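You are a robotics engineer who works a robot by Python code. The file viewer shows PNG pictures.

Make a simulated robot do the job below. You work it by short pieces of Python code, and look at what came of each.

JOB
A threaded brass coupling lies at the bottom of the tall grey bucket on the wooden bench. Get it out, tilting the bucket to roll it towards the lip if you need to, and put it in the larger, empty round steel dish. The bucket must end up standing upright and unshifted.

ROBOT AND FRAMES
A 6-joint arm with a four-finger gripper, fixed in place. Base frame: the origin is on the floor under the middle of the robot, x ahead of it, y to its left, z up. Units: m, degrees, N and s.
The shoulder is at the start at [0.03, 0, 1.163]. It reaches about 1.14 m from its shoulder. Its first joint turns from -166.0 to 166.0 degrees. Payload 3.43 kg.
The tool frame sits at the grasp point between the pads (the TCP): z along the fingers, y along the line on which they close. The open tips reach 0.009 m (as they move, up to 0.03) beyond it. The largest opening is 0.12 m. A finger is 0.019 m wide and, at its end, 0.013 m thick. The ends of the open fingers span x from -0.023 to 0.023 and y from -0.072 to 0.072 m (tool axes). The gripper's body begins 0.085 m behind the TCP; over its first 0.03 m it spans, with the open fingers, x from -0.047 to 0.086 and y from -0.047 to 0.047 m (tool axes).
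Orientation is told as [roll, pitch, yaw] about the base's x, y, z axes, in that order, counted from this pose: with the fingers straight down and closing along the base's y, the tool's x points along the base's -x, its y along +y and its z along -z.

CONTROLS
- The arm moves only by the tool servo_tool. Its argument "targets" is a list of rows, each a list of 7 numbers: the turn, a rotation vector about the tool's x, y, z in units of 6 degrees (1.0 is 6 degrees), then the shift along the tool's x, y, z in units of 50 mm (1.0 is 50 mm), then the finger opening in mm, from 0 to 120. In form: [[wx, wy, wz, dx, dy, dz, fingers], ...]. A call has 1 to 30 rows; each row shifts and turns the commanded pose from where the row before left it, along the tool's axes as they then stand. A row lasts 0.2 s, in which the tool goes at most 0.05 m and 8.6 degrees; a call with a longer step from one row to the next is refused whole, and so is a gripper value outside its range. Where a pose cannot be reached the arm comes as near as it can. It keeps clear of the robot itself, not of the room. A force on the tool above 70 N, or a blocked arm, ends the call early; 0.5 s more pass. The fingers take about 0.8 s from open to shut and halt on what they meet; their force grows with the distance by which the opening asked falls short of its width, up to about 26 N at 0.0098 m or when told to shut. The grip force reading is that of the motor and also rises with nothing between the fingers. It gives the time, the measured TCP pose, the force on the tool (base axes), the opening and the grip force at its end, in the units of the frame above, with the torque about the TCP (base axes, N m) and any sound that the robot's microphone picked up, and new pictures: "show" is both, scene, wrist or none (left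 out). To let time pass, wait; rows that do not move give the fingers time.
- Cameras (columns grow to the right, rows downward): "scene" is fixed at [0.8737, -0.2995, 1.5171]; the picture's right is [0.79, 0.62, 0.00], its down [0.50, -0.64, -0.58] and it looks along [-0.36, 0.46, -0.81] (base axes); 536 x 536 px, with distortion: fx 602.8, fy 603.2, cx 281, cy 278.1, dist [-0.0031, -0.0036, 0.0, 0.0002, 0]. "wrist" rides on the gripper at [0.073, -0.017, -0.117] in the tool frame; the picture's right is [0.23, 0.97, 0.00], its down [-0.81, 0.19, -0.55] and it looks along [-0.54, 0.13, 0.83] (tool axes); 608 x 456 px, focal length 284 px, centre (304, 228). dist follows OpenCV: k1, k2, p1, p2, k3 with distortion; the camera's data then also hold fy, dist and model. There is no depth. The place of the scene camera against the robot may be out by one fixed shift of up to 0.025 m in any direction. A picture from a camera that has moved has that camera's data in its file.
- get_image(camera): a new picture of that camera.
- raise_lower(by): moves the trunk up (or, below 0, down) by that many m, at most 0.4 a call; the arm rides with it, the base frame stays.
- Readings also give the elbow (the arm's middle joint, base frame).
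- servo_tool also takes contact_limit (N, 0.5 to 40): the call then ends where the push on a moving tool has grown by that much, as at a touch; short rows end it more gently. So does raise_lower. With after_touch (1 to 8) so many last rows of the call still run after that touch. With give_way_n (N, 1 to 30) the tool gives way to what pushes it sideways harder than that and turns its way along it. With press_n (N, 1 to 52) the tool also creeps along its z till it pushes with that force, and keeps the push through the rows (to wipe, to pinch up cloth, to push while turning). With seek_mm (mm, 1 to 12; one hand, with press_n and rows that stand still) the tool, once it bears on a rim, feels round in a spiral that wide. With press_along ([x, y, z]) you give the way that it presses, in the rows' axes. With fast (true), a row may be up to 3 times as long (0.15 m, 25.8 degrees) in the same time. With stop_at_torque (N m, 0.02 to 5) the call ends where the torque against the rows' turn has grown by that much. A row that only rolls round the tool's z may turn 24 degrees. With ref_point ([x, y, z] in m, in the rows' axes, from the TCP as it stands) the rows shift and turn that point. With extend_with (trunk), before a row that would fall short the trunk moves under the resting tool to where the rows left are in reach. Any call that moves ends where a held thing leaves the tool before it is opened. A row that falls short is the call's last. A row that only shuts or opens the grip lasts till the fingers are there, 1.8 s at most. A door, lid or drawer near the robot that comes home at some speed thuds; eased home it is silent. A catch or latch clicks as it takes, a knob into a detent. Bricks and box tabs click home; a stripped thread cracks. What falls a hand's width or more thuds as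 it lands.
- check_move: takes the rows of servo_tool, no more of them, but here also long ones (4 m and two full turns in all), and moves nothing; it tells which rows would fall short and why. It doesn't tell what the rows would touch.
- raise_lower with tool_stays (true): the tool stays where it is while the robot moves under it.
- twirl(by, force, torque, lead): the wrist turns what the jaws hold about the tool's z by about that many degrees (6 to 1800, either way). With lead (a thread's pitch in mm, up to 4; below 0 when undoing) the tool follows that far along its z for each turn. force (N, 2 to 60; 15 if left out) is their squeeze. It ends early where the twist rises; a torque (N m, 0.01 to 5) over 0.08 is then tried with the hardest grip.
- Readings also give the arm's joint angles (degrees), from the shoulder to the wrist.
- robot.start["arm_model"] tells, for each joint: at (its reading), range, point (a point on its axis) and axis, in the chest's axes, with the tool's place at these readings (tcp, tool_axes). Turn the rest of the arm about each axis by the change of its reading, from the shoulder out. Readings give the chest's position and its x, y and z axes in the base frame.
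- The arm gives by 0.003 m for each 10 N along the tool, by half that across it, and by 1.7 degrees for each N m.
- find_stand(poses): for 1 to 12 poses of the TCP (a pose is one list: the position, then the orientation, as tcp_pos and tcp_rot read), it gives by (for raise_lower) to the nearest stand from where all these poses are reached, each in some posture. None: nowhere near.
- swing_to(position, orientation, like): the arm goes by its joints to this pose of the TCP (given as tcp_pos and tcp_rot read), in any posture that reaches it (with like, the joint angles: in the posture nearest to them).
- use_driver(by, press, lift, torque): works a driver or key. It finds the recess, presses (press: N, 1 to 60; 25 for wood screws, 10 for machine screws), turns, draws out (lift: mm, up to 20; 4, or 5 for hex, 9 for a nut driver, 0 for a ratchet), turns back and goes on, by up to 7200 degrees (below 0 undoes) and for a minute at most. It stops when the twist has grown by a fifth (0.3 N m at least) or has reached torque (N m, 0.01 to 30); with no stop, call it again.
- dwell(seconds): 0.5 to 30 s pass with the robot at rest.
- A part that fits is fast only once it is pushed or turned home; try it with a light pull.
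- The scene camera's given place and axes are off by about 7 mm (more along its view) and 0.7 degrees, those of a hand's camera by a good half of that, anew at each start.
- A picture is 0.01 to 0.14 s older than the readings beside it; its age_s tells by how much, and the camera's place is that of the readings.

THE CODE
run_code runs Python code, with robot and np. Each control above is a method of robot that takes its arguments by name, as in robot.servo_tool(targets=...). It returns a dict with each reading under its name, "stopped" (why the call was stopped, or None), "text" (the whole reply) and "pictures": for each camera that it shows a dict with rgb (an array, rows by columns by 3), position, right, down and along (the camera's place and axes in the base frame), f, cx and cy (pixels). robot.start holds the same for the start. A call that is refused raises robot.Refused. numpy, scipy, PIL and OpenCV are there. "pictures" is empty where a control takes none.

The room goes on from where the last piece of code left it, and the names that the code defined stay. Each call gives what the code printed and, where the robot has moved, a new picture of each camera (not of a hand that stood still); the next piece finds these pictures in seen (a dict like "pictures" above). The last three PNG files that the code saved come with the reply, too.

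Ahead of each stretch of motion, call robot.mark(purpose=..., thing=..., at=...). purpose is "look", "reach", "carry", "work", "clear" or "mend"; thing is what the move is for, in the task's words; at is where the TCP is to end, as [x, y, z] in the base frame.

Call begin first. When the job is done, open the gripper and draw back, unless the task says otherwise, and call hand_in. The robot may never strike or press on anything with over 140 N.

Request:
begin()

```text
The code runs in /workdir/runs/start0.
time_s: 0.0
tcp_pos: [0.5049, -0.0493, 1.0322]
tcp_rot: [0.0, 0.1, 0.0]
contact_force: [0.6, -0.2, -0.2]
moment: [0.02, 0.02, 0.0]
gripper_width: 0.1196
finger_force: 0.0
joint angles: [6.1, 16.4, 0.0, 138.1, 0.0, 89.9, -6.1]
elbow: [0.1485, -0.0113, 1.5648]
trunk travel left (down, up): [-0.15, 0.39]
chest position: [0.0018, 0.0002, 1.1632]
chest axes: [[1.0, -0.0002, -0.0024], [0.0002, 1.0, -0.0004], [0.0024, 0.0004, 1.0]]
at 0 s; pictures: scene, wrist
```

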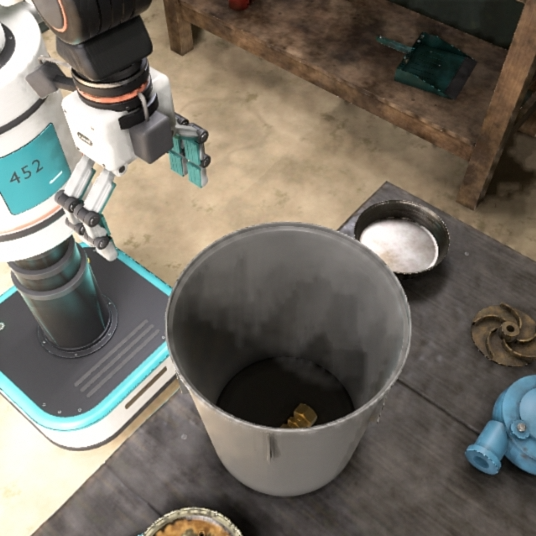

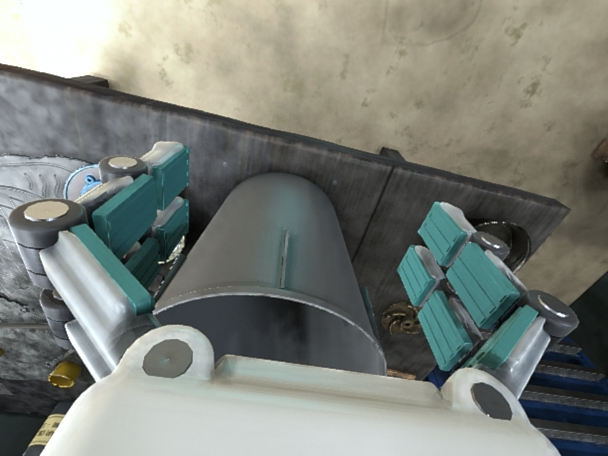

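```python
import numpy as np, cv2
from PIL import Image
s=robot.start
for k,v in s.items():
    if k!='pictures': print(k, v)
for c,p in s['pictures'].items():
    print(c,{k:v for k,v in p.items() if k!='rgb'})
    im=Image.fromarray(p['rgb']); im.resize((im.width*2,im.height*2),Image.LANCZOS).save(f'{c}0.png')
```

```text
stopped None
text time_s: 0.0
tcp_pos: [0.5049, -0.0493, 1.0322]
tcp_rot: [0.0, 0.1, 0.0]
contact_force: [0.6, -0.2, -0.2]
moment: [0.02, 0.02, 0.0]
gripper_width: 0.1196
finger_force: 0.0
joint angles: [6.1, 16.4, 0.0, 138.1, 0.0, 89.9, -6.1]
elbow: [0.1485, -0.0113, 1.5648]
trunk travel left (down, up): [-0.15, 0.39]
chest position: [0.0018, 0.0002, 1.1632]
chest axes: [[1.0, -0.0002, -0.0024], [0.0002, 1.0, -0.0004], [0.0024, 0.0004, 1.0]]
time_s 0.0
tcp_pos [0.5049, -0.0493, 1.0322]
tcp_rot [0.0, 0.1, 0.0]
contact_force [0.6, -0.2, -0.2]
moment [0.02, 0.02, 0.0]
gripper_width 0.1196
finger_force 0.0
joint angles [6.1, 16.4, 0.0, 138.1, 0.0, 89.9, -6.1]
elbow [0.1485, -0.0113, 1.5648]
trunk travel left (down, up) [-0.15, 0.39]
chest position [0.0018, 0.0002, 1.1632]
chest axes [[1.0, -0.0002, -0.0024], [0.0002, 1.0, -0.0004], [0.0024, 0.0004, 1.0]]
arm_model {'at': [6.08, 16.41, 0.0, 138.06, 0.01, 89.92, -6.07], 'range': [[-164.0, 164.0], [-52.0, 84.0], [0.0, 0.0], [28.0, 167.0], [-164.0, 164.0], [-115.0, 115.0], [-172.0, 172.0]], 'point': [[0.0276, -0.0004, -0.1742], [0.0272, -0.0004, 0.0008], [0.062, -0.0042, 0.1206], [0.1431, -0.013, 0.4001], [0.399, -0.0401, 0.1151], [0.4985, -0.0507, 0.1153], [0.4987, -0.0507, 0.0503]], 'axis': [[0.0024, 0.0004, -1.0], [0.0, 0.0, 0.0], [0.0, 0.0, 0.0], [0.0, 0.0, 0.0], [0.9944, -0.1059, 0.0023], [0.1059, 0.9944, 0.0007], [0.0038, 0.0003, -1.0]], 'slides': [False, False, False, False, False, False, False], 'tcp':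 [0.4994, -0.0506, -0.1277], 'tool_axes': [[-1.0, 0.0002, -0.0038], [0.0001, 1.0, 0.0003], [0.0038, 0.0003, -1.0]]}
scene {'position': array([ 0.8737, -0.2995,  1.5171]), 'right': array([0.7853, 0.6191, 0.    ]), 'down': array([ 0.5026, -0.6376, -0.5839]), 'along': array([-0.3615,  0.4586, -0.8118]), 'f': 602.8, 'cx': 281.0, 'cy': 278.1, 'fy': 603.2, 'dist': array([-0.0031, -0.0036,  0.    ,  0.0002,  0.    ]), 'model': 'radial', 'age_s': 0.061}
wrist {'position': array([ 0.4307, -0.0669,  1.1504]), 'right': array([-0.229 ,  0.9734,  0.0011]), 'down': array([0.8121, 0.1904, 0.5516]), 'along': array([ 0.5367,  0.1272, -0.8342]), 'f': 283.6, 'cx': 304.0, 'cy': 228.0, 'age_s': 0.08}
at 0 s; pictures: scene0.png, wrist0.png
```

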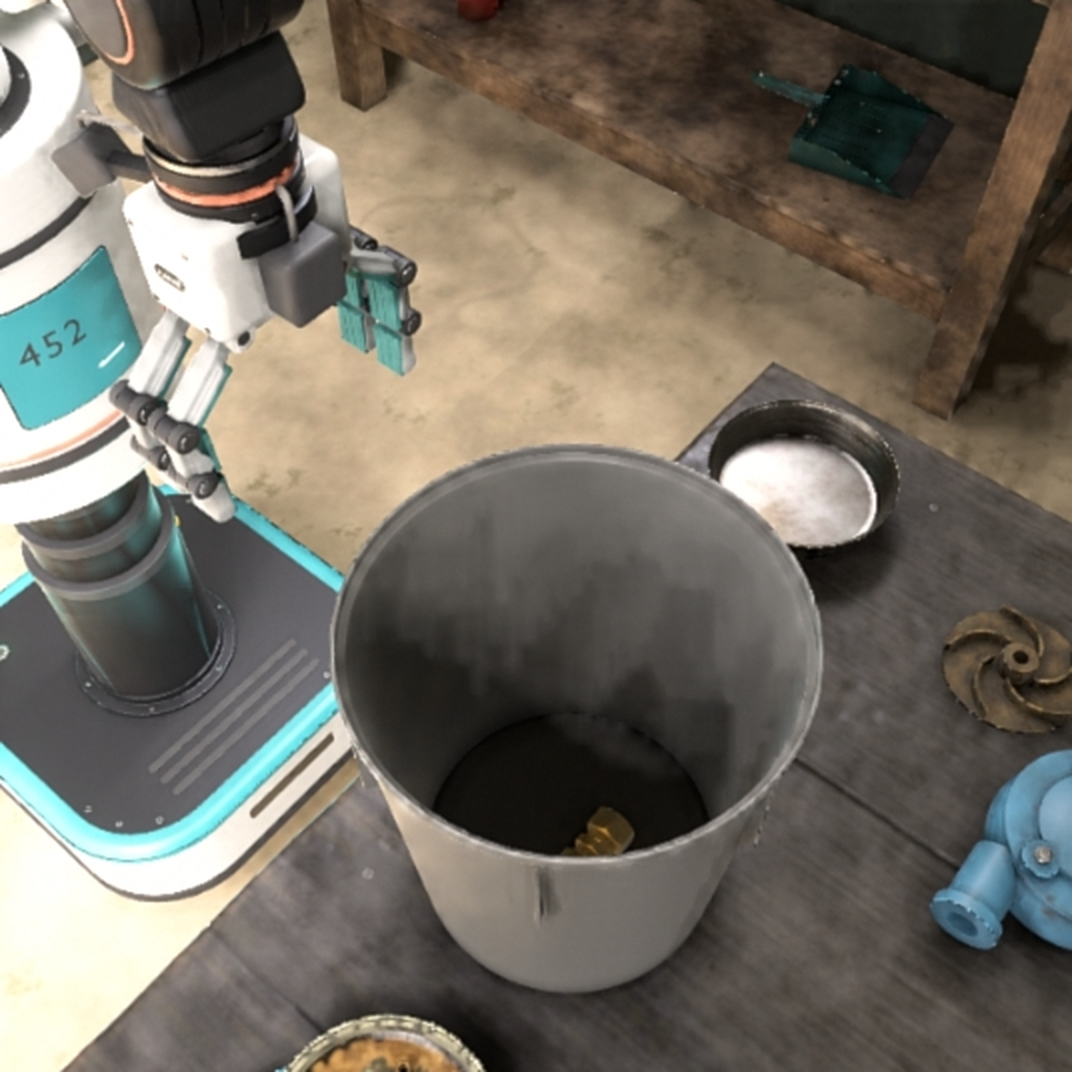

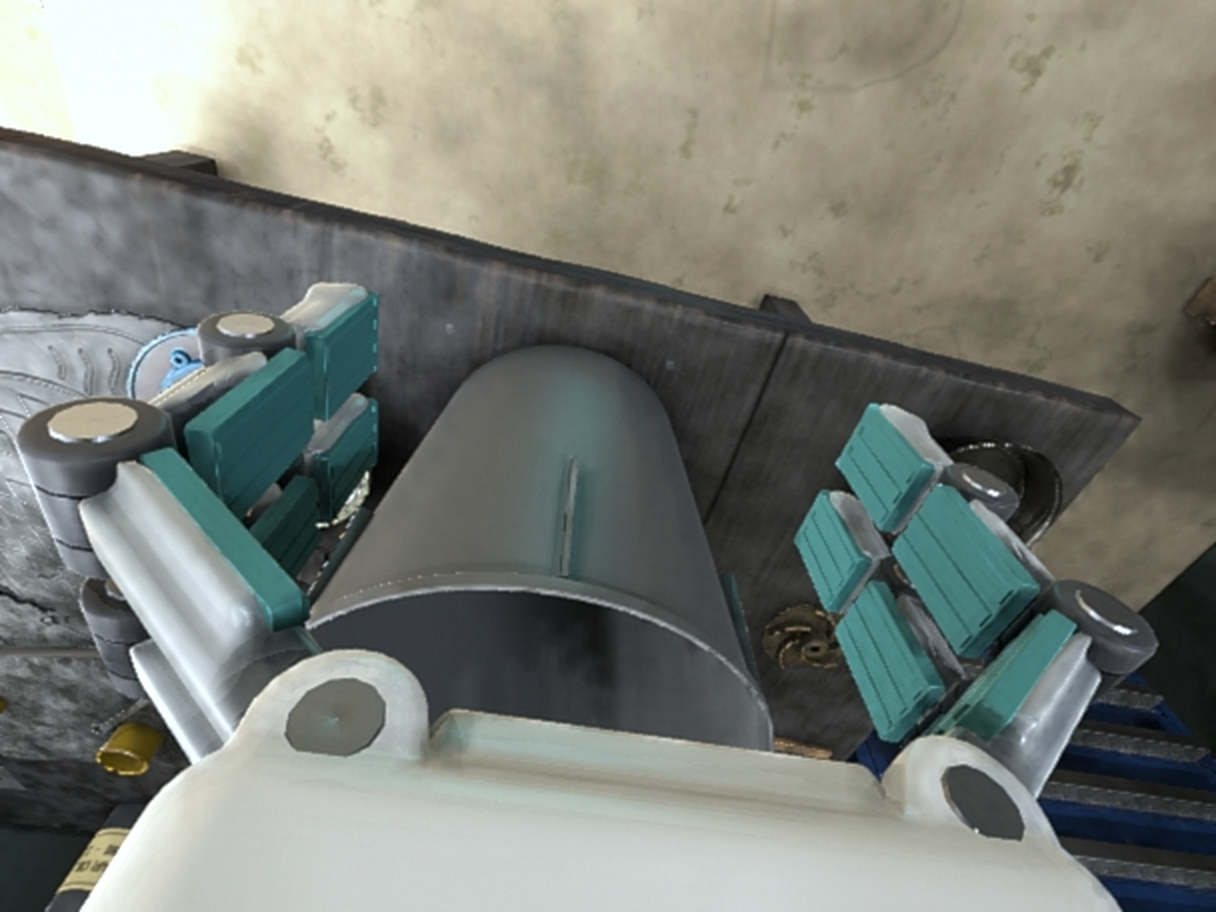

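```python
S0=s['pictures']['scene']; W0=s['pictures']['wrist']
def ray(p,u,v):
    x=(u-p['cx'])/p['f']; y=(v-p['cy'])/p.get('fy',p['f'])
    if 'dist' in p:
        K=np.eye(3); q=cv2.undistortPoints(np.array([[[x,y]]],float),K,np.array(p['dist'],float))[0,0]; x,y=q
    d=x*np.array(p['right'])+y*np.array(p['down'])+np.array(p['along'])
    return np.array(p['position']),d/np.linalg.norm(d)
def proj(p,P):
    P=np.atleast_2d(P)-np.array(p['position'])
    z=P@p['along']; x=P@p['right']/z; y=P@p['down']/z
    if 'dist' in p:
        k1,k2,p1,p2,k3=p['dist']; r2=x*x+y*y; g=1+k1*r2+k2*r2**2+k3*r2**3
        x,y=x*g+2*p1*x*y+p2*(r2+2*x*x), y*g+p1*(r2+2*y*y)+2*p2*x*y
    return np.c_[p['cx']+p['f']*x,p['cy']+p.get('fy',p['f'])*y]
def tri(obs):
    A=np.zeros((3,3));b=np.zeros(3);rs=[]
    for p,u,v in obs:
        o,d=ray(p,u,v);M=np.eye(3)-np.outer(d,d);A+=M;b+=M@o;rs.append((o,M))
    X=np.linalg.solve(A,b);return X,[float(np.linalg.norm(M@(X-o))) for o,M in rs]
def onz(p,u,v,z):
    o,d=ray(p,u,v);return o+d*(z-o[2])/d[2]
def crop(p,box,k,name,gain=1.0,gamma=1.0):
    a=p['rgb'] if isinstance(p,dict) else p
    a=(np.clip((a/255.)**gamma*gain,0,1)*255).astype(np.uint8)
    im=Image.fromarray(a).crop(box); im.resize((im.width*k,im.height*k),Image.BICUBIC).save(name)
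print('corner',tri([(S0,387,181),(W0,570,209)]))
print('impeller',tri([(S0,510,328),(W0,406,322)]))
print('spot',tri([(S0,183.5,437),(W0,225,164)]))
crop(S0,(150,200,430,510),4,'a.png',gamma=0.6)
crop(W0,(130,150,430,400),4,'b.png',gamma=0.7)
crop(S0,(260,380,340,450),12,'c.png',gamma=0.6)
```

```text
corner (array([0.55247298, 0.40715406, 0.75424137]), [0.0041639786621843694, 0.0041639786621843755])
impeller (array([0.85529675, 0.2530592 , 0.77018773]), [0.0033405532682548073, 0.0033405532682548116])
spot (array([ 0.59740693, -0.14660447,  0.76253709]), [0.004582996352062876, 0.0045829963520629445])
at 0 s; pictures: a.png, b.png, c.png
```

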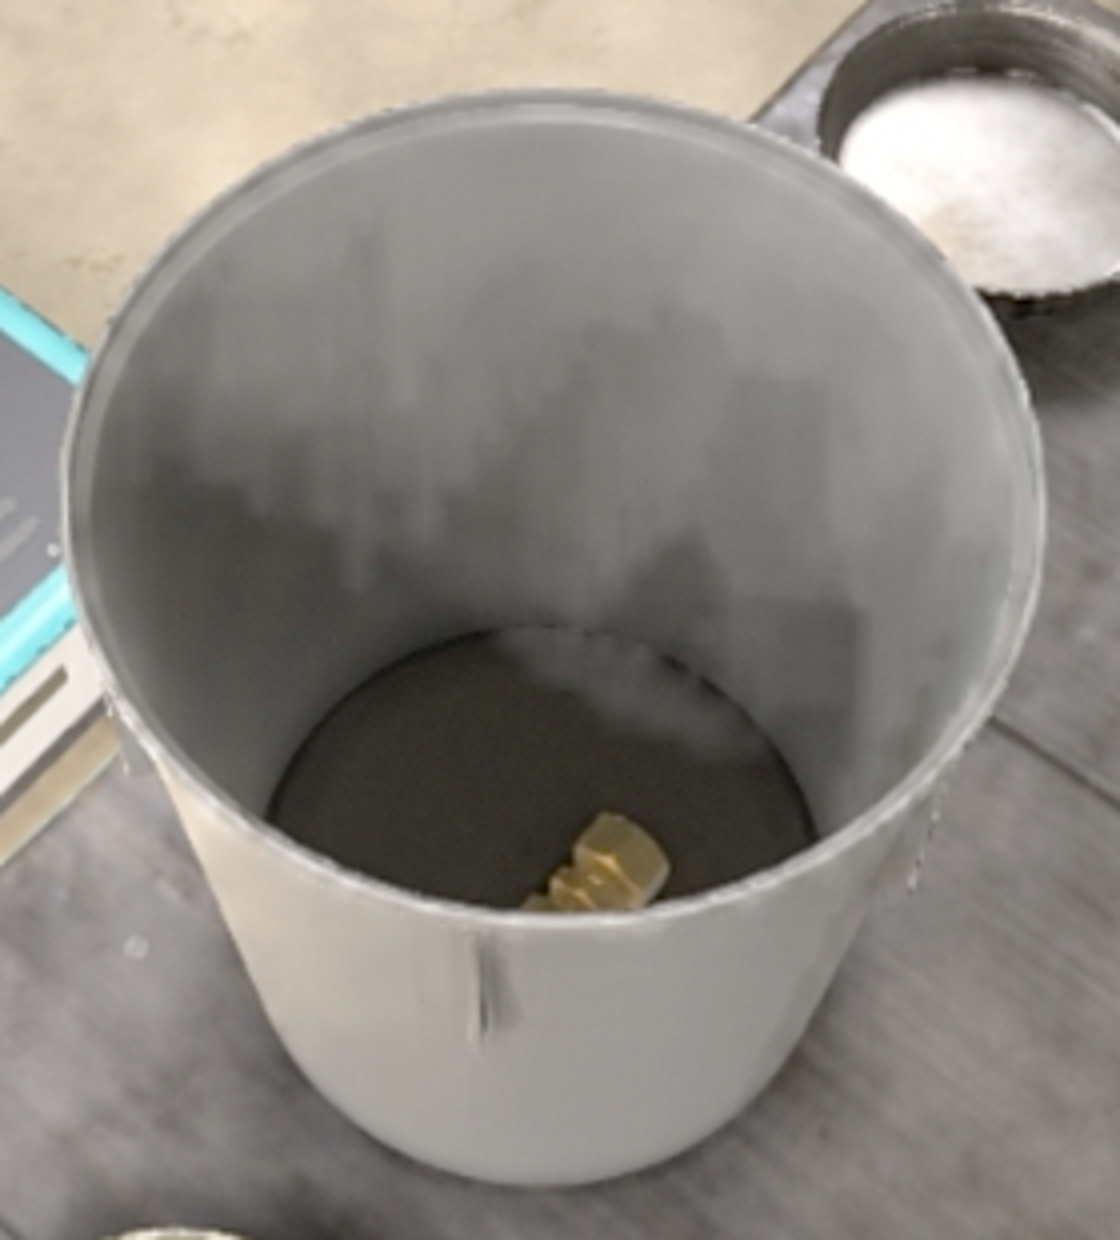

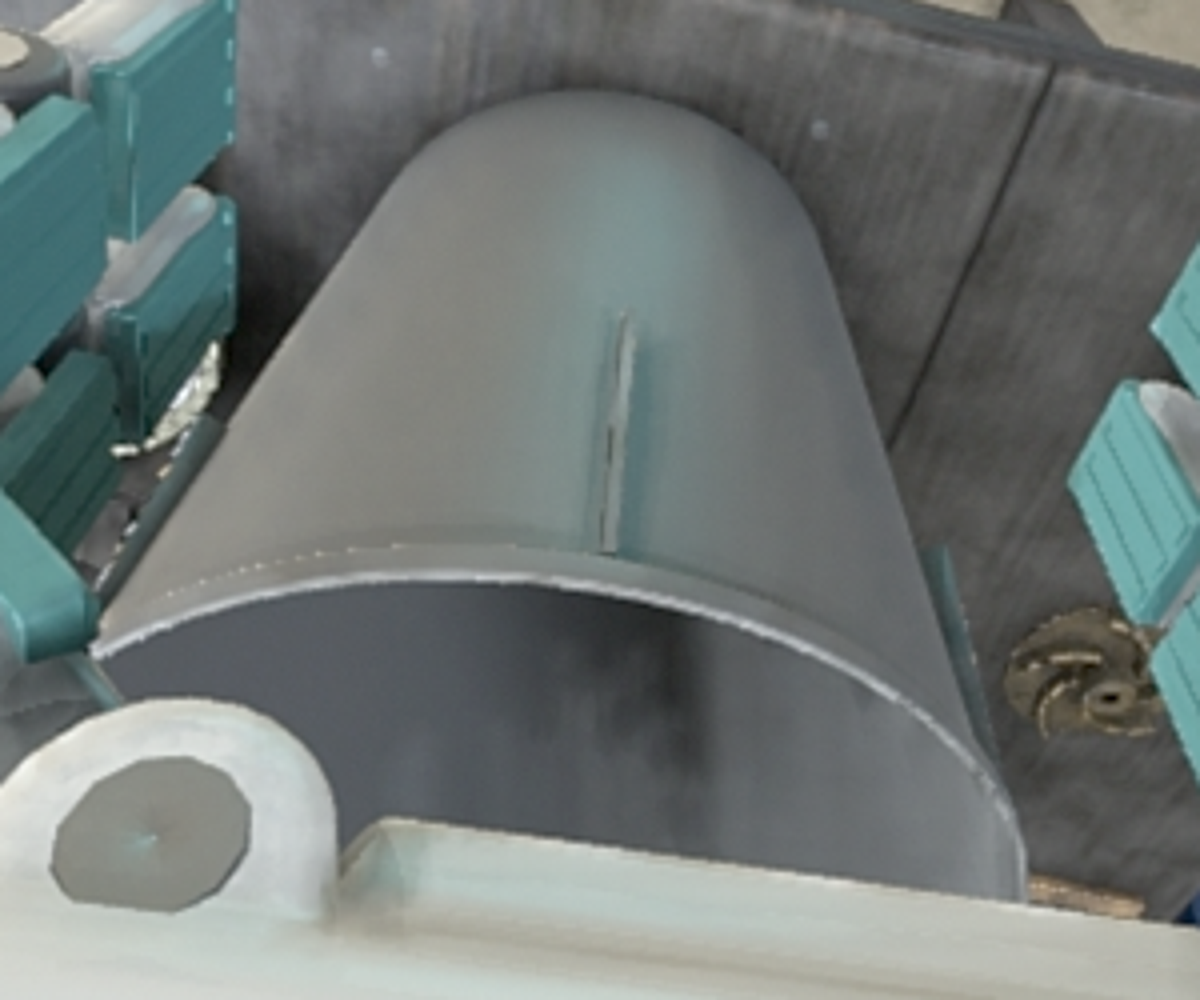

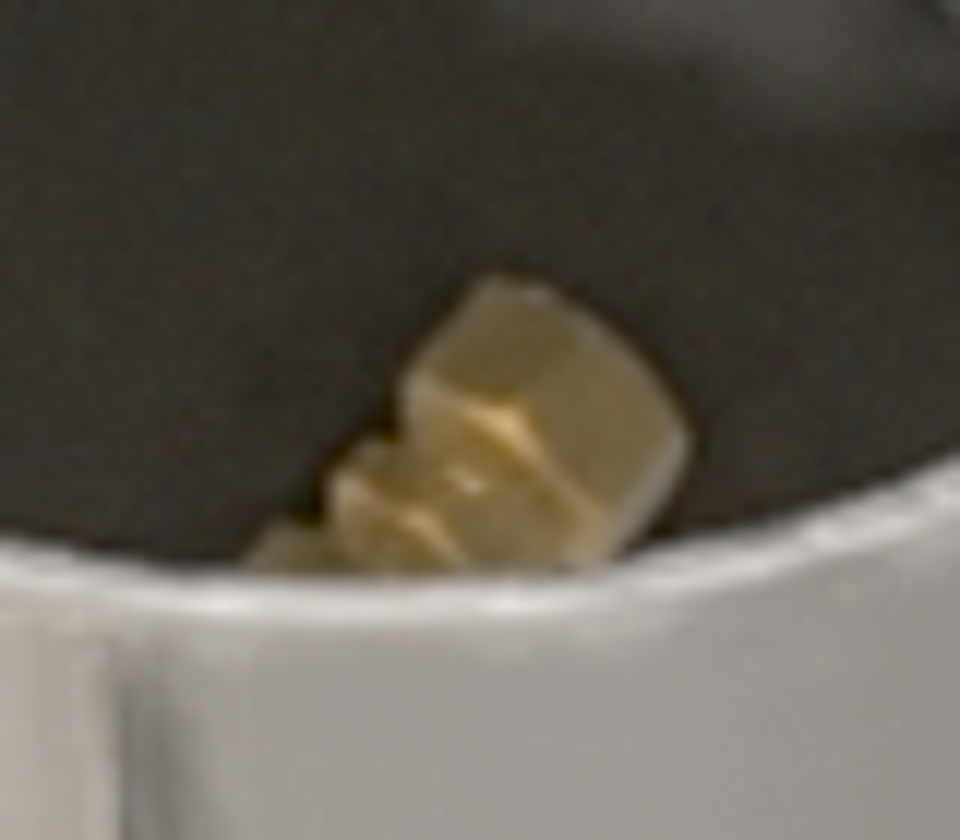

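```python
from scipy.optimize import least_squares
def A(pts,o,k): return np.array(pts,float)/k+np.array(o)-0.5
rimS=A([(560,93),(66,500),(570,919),(1043,500),(150,748),(950,760),(300,856),(800,866),(300,160),(800,152),(960,280),(130,295)],(150,200),4)
rimW=A([(100,652),(250,597),(450,575),(600,590),(750,630),(900,700),(1000,795),(1022,870)],(130,150),4)
botS=A([(550,1187),(400,1150),(700,1145),(310,1080),(780,1065)],(150,200),4)
botW=A([(590,90),(500,105),(430,145),(700,110),(780,175)],(130,150),4)
inS=A([(550,624),(400,660),(700,680),(275,810),(810,820),(780,760),(320,725)],(150,200),4)
th=np.linspace(0,2*np.pi,1441)
def circ(c): return np.c_[c[0]+c[3]*np.cos(th),c[1]+c[3]*np.sin(th),c[2]+0*th]
def cres(c,obs):
    r=[]
    for p,pts in obs:
        q=proj(p,circ(c))
        for t in pts:
            d=np.linalg.norm(q-t,axis=1);i=d.argmin();i=min(max(i,1),len(q)-2);tn=q[i+1]-q[i-1];tn/=np.linalg.norm(tn);e=t-q[i]
            r.append(tn[0]*e[1]-tn[1]*e[0])
    return np.array(r)
f=least_squares(cres,[0.68,-0.07,1.05,0.1],args=([(S0,rimS),(W0,rimW)],),diff_step=1e-4);print('rim',f.x,f.fun.round(1));rim=f.x
f=least_squares(cres,[0.68,-0.07,0.76,0.08],args=([(S0,botS),(W0,botW)],),diff_step=1e-4);print('bot',f.x,f.fun.round(1));bot=f.x
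for z in (0.755,0.76,0.765,0.77):
  f=least_squares(lambda c:cres([c[0],c[1],z,c[2]],[(S0,inS)]),[0.68,-0.07,0.08],diff_step=1e-4);print('in',z,f.x,f.fun.round(1))
crop(S0,(340,170,470,300),8,'a.png',gamma=0.7)
crop(W0,(440,190,580,300),8,'b.png',gamma=0.7)
crop(S0,(30,0,230,280),4,'c.png',gamma=0.7)
```

```text
rim [ 0.68592936 -0.05093916  1.0227607   0.11654343] [ 0.9  0.5 -1.5  1.3  1.4  1.4 -1.5 -0.6 -0.9  0.8  1.2  1.5 -1.9  0.2
  1.6  1.3  0.6  0.6 -0.6 -4.3]
bot [ 0.68745912 -0.05199155  0.76144138  0.09488959] [ 0.4  0.8  0.1  2.2 -1.4 -0.6 -1.7 -2.7  1.5  1. ]
in 0.755 [ 0.67985864 -0.04663118  0.0928452 ] [ 0.6  0.2 -1.  -0.4  0.6 -0.2  0.2]
in 0.76 [ 0.68113037 -0.04829018  0.09223604] [ 0.6  0.2 -1.  -0.4  0.6 -0.2  0.2]
in 0.765 [ 0.68240211 -0.04994919  0.09162689] [ 0.6  0.2 -1.  -0.4  0.6 -0.2  0.2]
in 0.77 [ 0.68367385 -0.0516082   0.09101773] [ 0.6  0.2 -1.  -0.4  0.6 -0.2  0.2]
at 0 s; pictures: a.png, b.png, c.png
```

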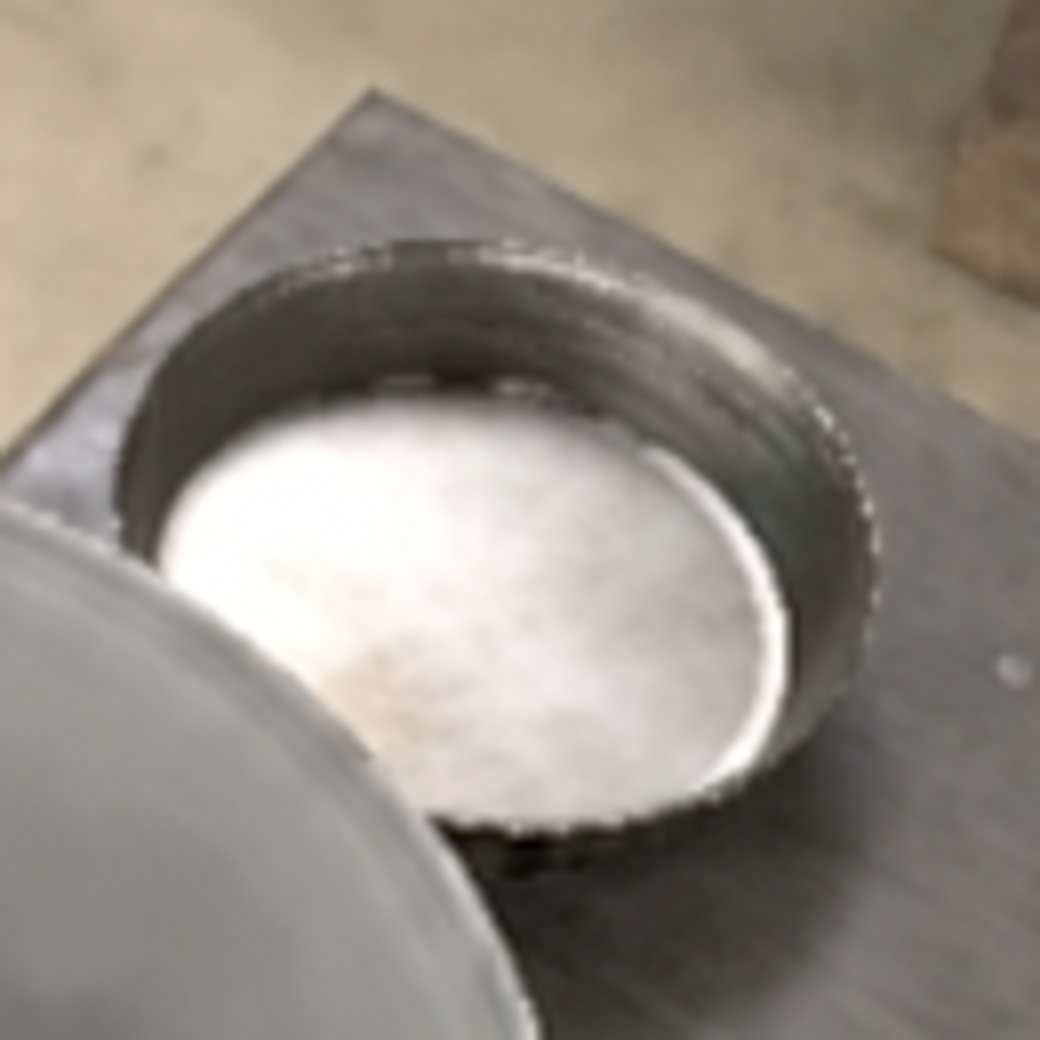

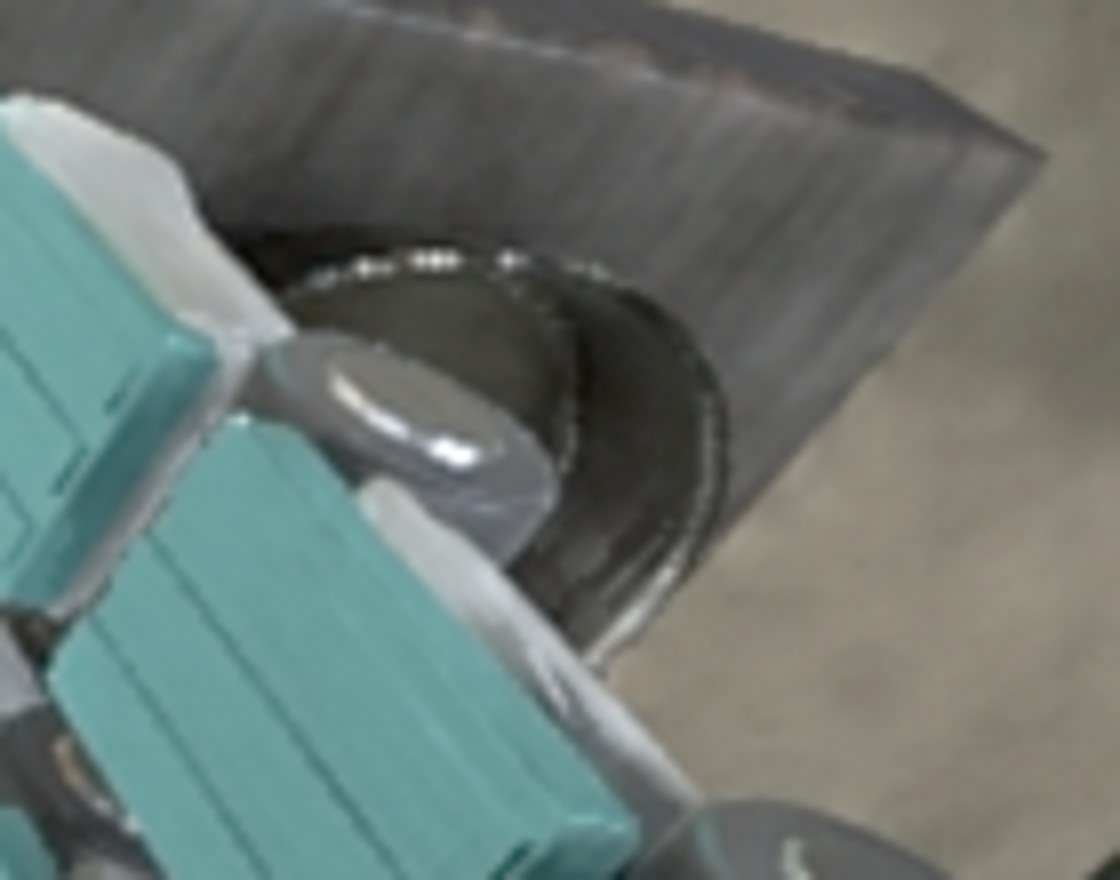

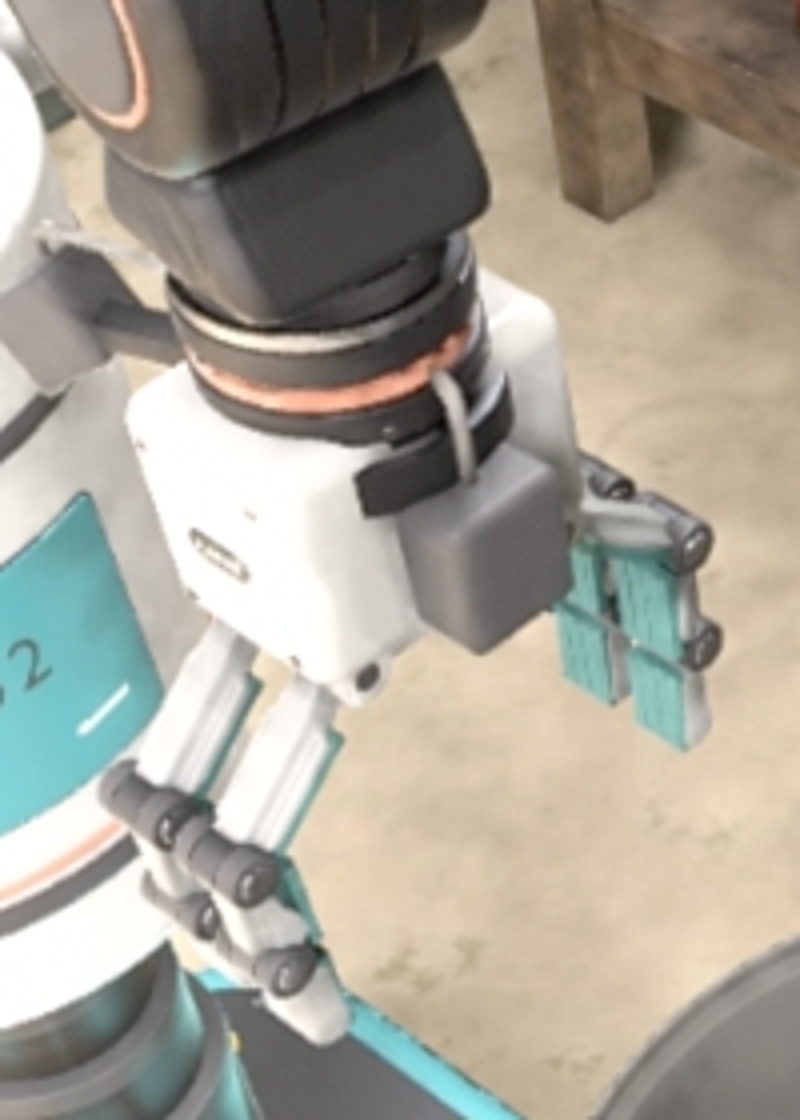

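```python
from scipy.spatial.transform import Rotation as Rot
R0=np.diag([-1.,1,-1])
def Rof(rpy): return Rot.from_euler('xyz',rpy,degrees=True).as_matrix()@R0
def pose(r): return np.array(r['tcp_pos'],float),Rof(r['tcp_rot'])
P,R=pose(s)
def sym(pa,pb,p=S0,P=P,R=R,ax=1):
    def res(q):
        q2=q.copy();q2[ax]*=-1
        return np.r_[proj(p,P+R@q)[0]-pa,proj(p,P+R@q2)[0]-pb]
    f=least_squares(res,np.array([0,-0.02,-0.1]));return f.x.round(4),f.fun.round(1)
c=lambda x,y:A([(x,y)],(30,0),4)[0]
print('box top',sym(c(460,540),c(555,465)))
print('box bot',sym(c(480,655),c(573,585)))
print('body top front',sym(c(300,480),c(550,300)))
print('knuckle',sym(c(255,885),c(695,548)))
print('knuckle2',sym(c(295,972),c(706,648)))
print('tips',sym(c(340,1040),c(688,748)))
print('dark blk bottom',sym(c(280,322),c(490,205)))
print('dark blk top',sym(c(215,180),c(442,62)))
# wrist-camera view of fingers
for z in (0.775,0.78,0.785):
    print(z,'nut',onz(S0,305.5,416,z),'mid',onz(S0,295,426,z))
dS=A([(450,243),(250,295),(120,480),(700,305),(830,420),(878,560),(840,690),(720,795),(540,828)],(340,170),8)
dW=A([(310,285),(435,258),(600,272),(700,360),(718,450),(680,570),(600,660)],(440,190),8)
f=least_squares(cres,[0.65,0.3,0.8,0.07],args=([(S0,dS),(W0,dW)],),diff_step=1e-4);print('dish',f.x,f.fun.round(1));dish=f.x
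im=S0['rgb'].copy();im=cv2.resize(im,None,fx=3,fy=3,interpolation=cv2.INTER_CUBIC)
for z in np.arange(0,-0.26,-0.02):
    q=proj(S0,P+R@np.array([0,0,z]))[0];q=((q+.5)*3).astype(int);cv2.circle(im,tuple(map(int,q)),3,(255,0,0),-1);cv2.putText(im,f'{z:.2f}',(int(q[0])+5,int(q[1])),0,0.45,(255,255,0),1)
Image.fromarray(im[:850,:750]).save('a.png')
```

```text
box top (array([-0.0376, -0.0144, -0.1478]), array([-0.3, -0.4,  0.3,  0.5]))
box bot (array([-0.0356, -0.0145, -0.1136]), array([ 0.1,  0.1, -0.1, -0.1]))
body top front (array([-0.0195, -0.036 , -0.1684]), array([-0.5, -0.7,  0.5,  0.8]))
knuckle (array([-0.0132, -0.0727, -0.073 ]), array([ 0.4,  0.5, -0.4, -0.6]))
knuckle2 (array([-0.0137, -0.0712, -0.0405]), array([ 0.5,  0.7, -0.6, -0.8]))
tips (array([-0.0093, -0.0644, -0.0046]), array([-0. , -0.1,  0.1,  0.1]))
dark blk bottom (array([-0.0154, -0.027 , -0.1965]), array([ 1. ,  1.6, -1.1, -1.7]))
dark blk top (array([-0.0084, -0.0277, -0.2246]), array([ 1. ,  1.6, -1. , -1.7]))
0.775 nut [ 0.70517997 -0.03418045  0.775     ] mid [ 0.7027363  -0.05347192  0.775     ]
0.78 nut [ 0.7063154  -0.03596808  0.78      ] mid [ 0.70388819 -0.05512957  0.78      ]
0.785 nut [ 0.70745083 -0.03775571  0.785     ] mid [ 0.70504008 -0.05678721  0.785     ]
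dish [0.65088555 0.28225818 0.79844433 0.07172961] [ 2.9  2.2  0.3  3.1  2.7  1.5 -0.2 -0.7 -1.7  0.9  0.7  0.5 -2.  -3.2
 -2.7 -2.5]
at 0 s; pictures: a.png
```

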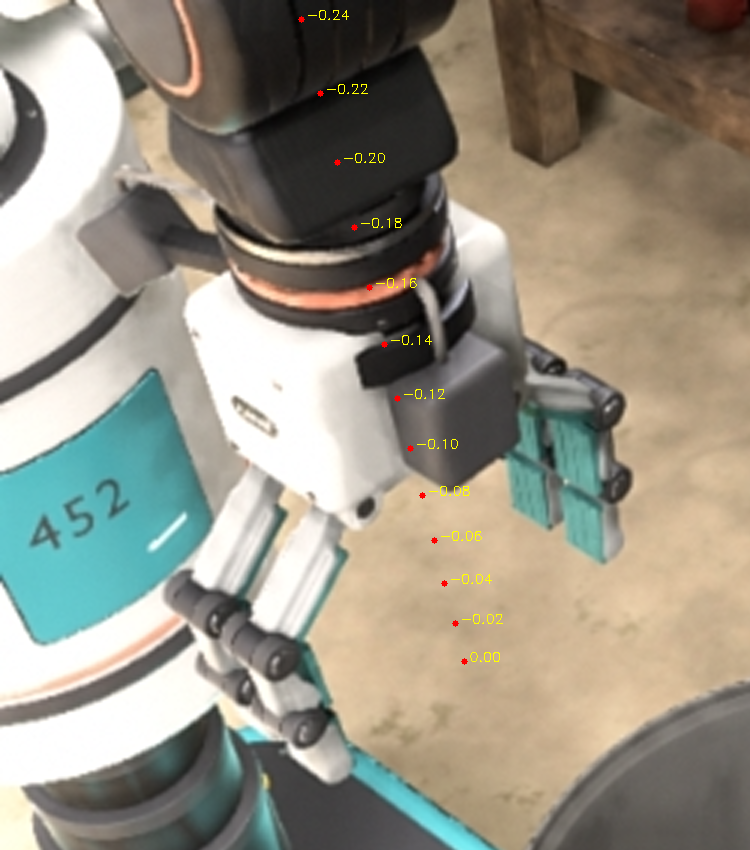

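```python
from scipy.interpolate import CubicSpline
from scipy.spatial.transform import Slerp
def rows_from(P,R,poses):
    rows=[]
    for p,Rn,g in poses:
        w=Rot.from_matrix(R.T@Rn).as_rotvec(degrees=True)/6; d=R.T@(p-P)/0.05
        rows.append([*map(float,w),*map(float,d),float(g)]); P,R=p,Rn
    return rows
def path(r,way,rpy,g,n,g0=None,rspan=(0,1),gspan=(0,1)):
    P,R=pose(r); pts=np.array([P]+[np.array(w,float) for w in way])
    if len(pts)>2:
        t=np.r_[0,np.cumsum(np.linalg.norm(np.diff(pts,axis=0),axis=1))];t/=t[-1]
        from scipy.interpolate import PchipInterpolator
        sp=PchipInterpolator(t,pts)
    else: sp=lambda u:pts[0]+(pts[1]-pts[0])*u
    sl=Slerp([0,1],Rot.from_matrix([R,Rof(rpy)]))
    g0=min(120,r['gripper_width']*1000) if g0 is None else g0
    out=[]
    for i in range(1,n+1):
        x=i/n;u=x*x*(3-2*x)
        a=np.clip((u-rspan[0])/(rspan[1]-rspan[0]),0,1);b=np.clip((u-gspan[0])/(gspan[1]-gspan[0]),0,1)
        out.append((sp(u),sl(a).as_matrix(),g0+(g-g0)*b))
    return rows_from(P,R,out),out
def brief(r):
    print({k:r.get(k) for k in ('stopped','time_s','tcp_pos','tcp_rot','contact_force','moment','gripper_width','finger_force','joint angles','elbow')})
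rows,out=path(s,[(0.53,-0.05,1.075),(0.60,-0.051,1.092),(0.70,-0.053,1.075)],(0,0,0),90,10,g0=120)
print(np.array([o[0] for o in out]).round(3))
print(robot.check_move(targets=rows)['text'])
robot.mark(purpose='reach',thing='brass coupling',at=[0.70,-0.053,1.075])
r=robot.servo_tool(targets=rows,show='both');print(r['text'])
S1,W1=r['pictures']['scene'],r['pictures']['wrist'];r1=r
crop(S1,(0,0,536,536),2,'a.png',gamma=0.8);crop(W1,(0,0,608,456),2,'b.png',gamma=0.8)
```

```text
[[ 0.507 -0.049  1.039]
 [ 0.515 -0.05   1.057]
 [ 0.529 -0.05   1.074]
 [ 0.555 -0.05   1.085]
 [ 0.59  -0.051  1.092]
 [ 0.622 -0.051  1.091]
 [ 0.652 -0.052  1.088]
 [ 0.677 -0.052  1.083]
 [ 0.694 -0.053  1.077]
 [ 0.7   -0.053  1.075]]
every row is in reach
time_s: 3.1
tcp_pos: [0.6988, -0.0541, 1.0756]
tcp_rot: [-0.1, 0.0, 0.0]
contact_force: [-0.3, -0.3, 0.0]
moment: [0.02, 0.0, -0.01]
gripper_width: 0.0898
finger_force: 0.1
joint angles: [4.7, 33.7, 0.0, 119.1, -0.1, 89.8, -4.6]
elbow: [0.2604, -0.0208, 1.5102]
joints allow a turn about the tool's z of: [170.0, -160.0]
trunk travel left (down, up): [-0.15, 0.39]
chest position: [0.0039, 0.0001, 1.1615]
chest axes: [[1.0, 0.0, -0.0034], [0.0, 1.0, -0.0003], [0.0034, 0.0003, 1.0]]
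at 3 s; pictures: scene, wrist, a.png, b.png
```

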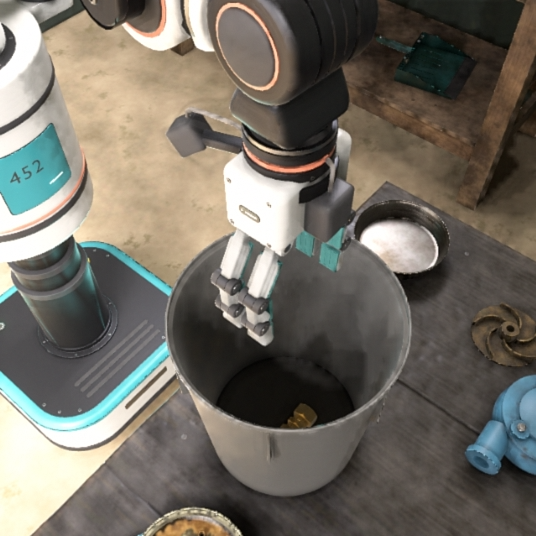

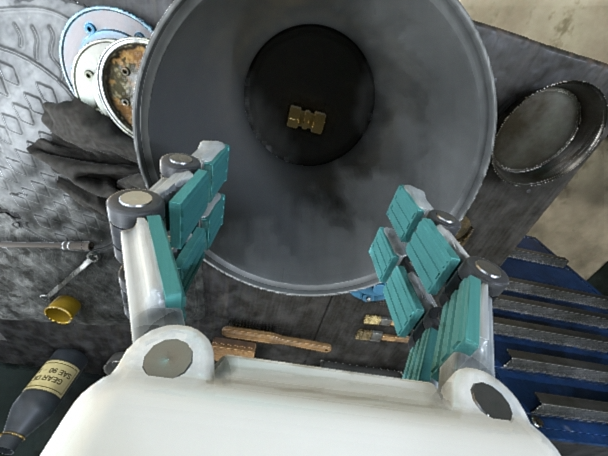

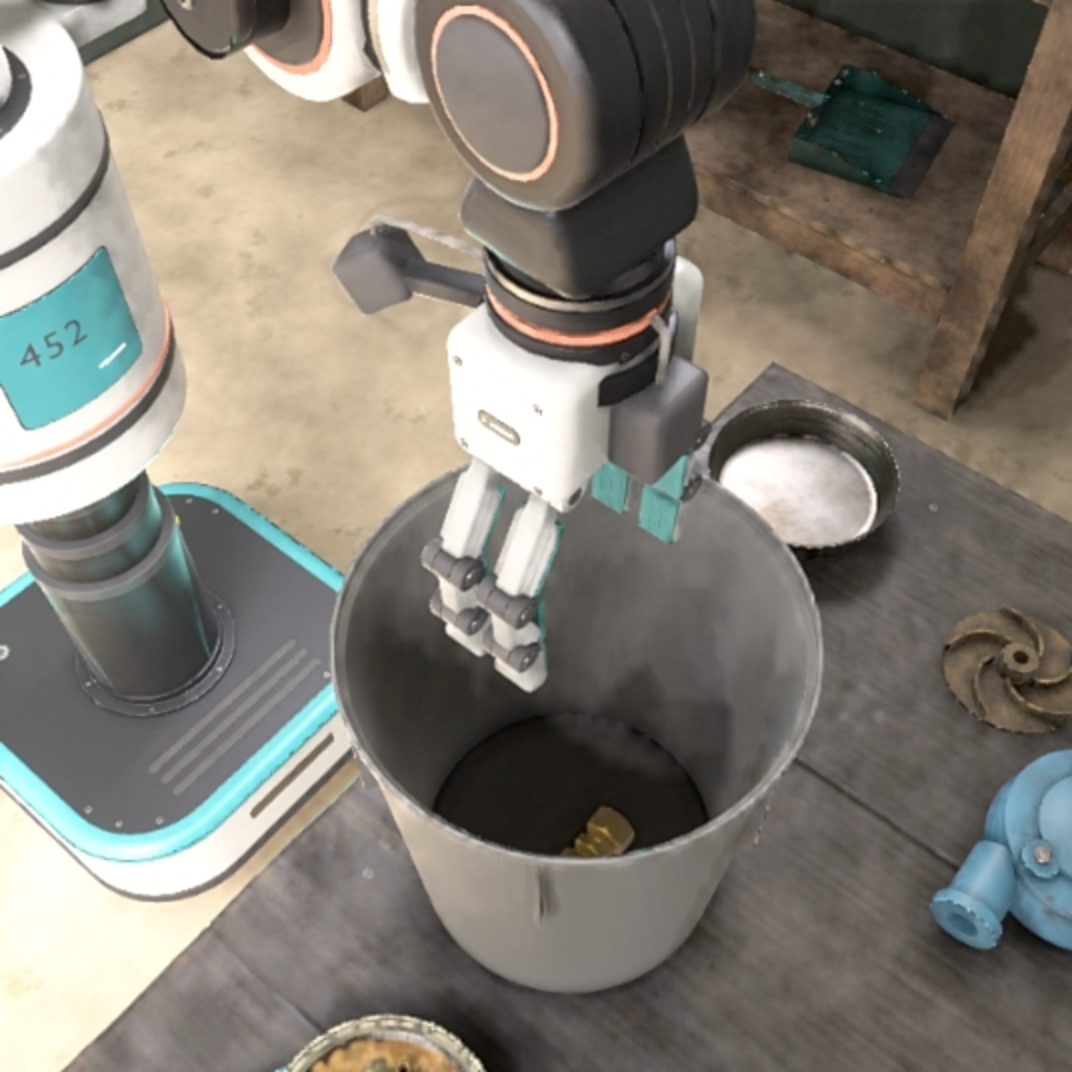

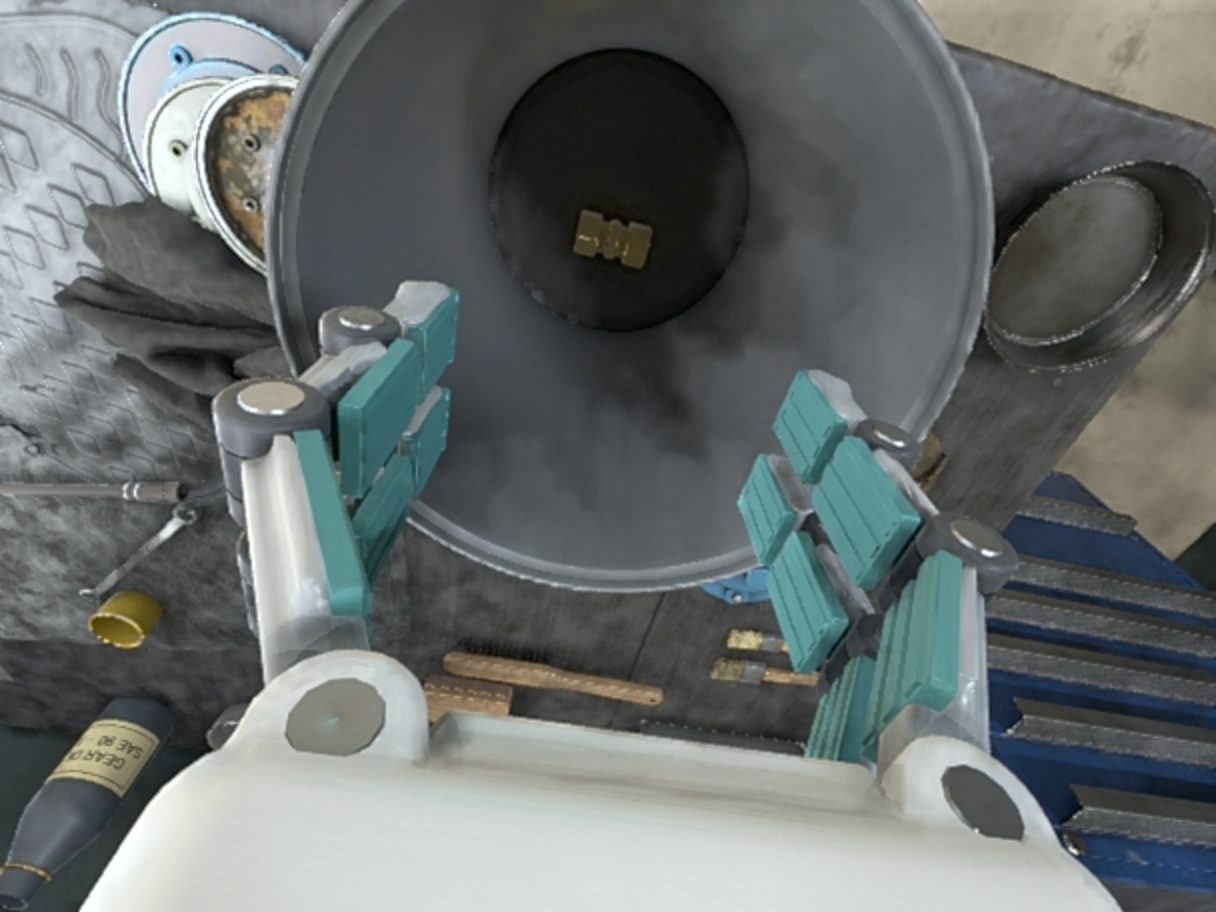

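```python
crop(W1,(235,15,385,175),7,'a.png',gamma=0.55)
crop(W1,(470,50,608,200),7,'b.png',gamma=0.7)
crop(S1,(60,0,400,360),3,'c.png',gamma=0.7)
print({k:v for k,v in W1.items() if k!='rgb'})
```

```text
{'position': array([ 0.6264, -0.0718,  1.1945]), 'right': array([-0.2296,  0.9733, -0.0027]), 'down': array([0.8109, 0.1929, 0.5526]), 'along': array([ 0.5384,  0.1247, -0.8334]), 'f': 283.6, 'cx': 304.0, 'cy': 228.0, 'age_s': 0.088}
at 3 s; pictures: a.png, b.png, c.png
```

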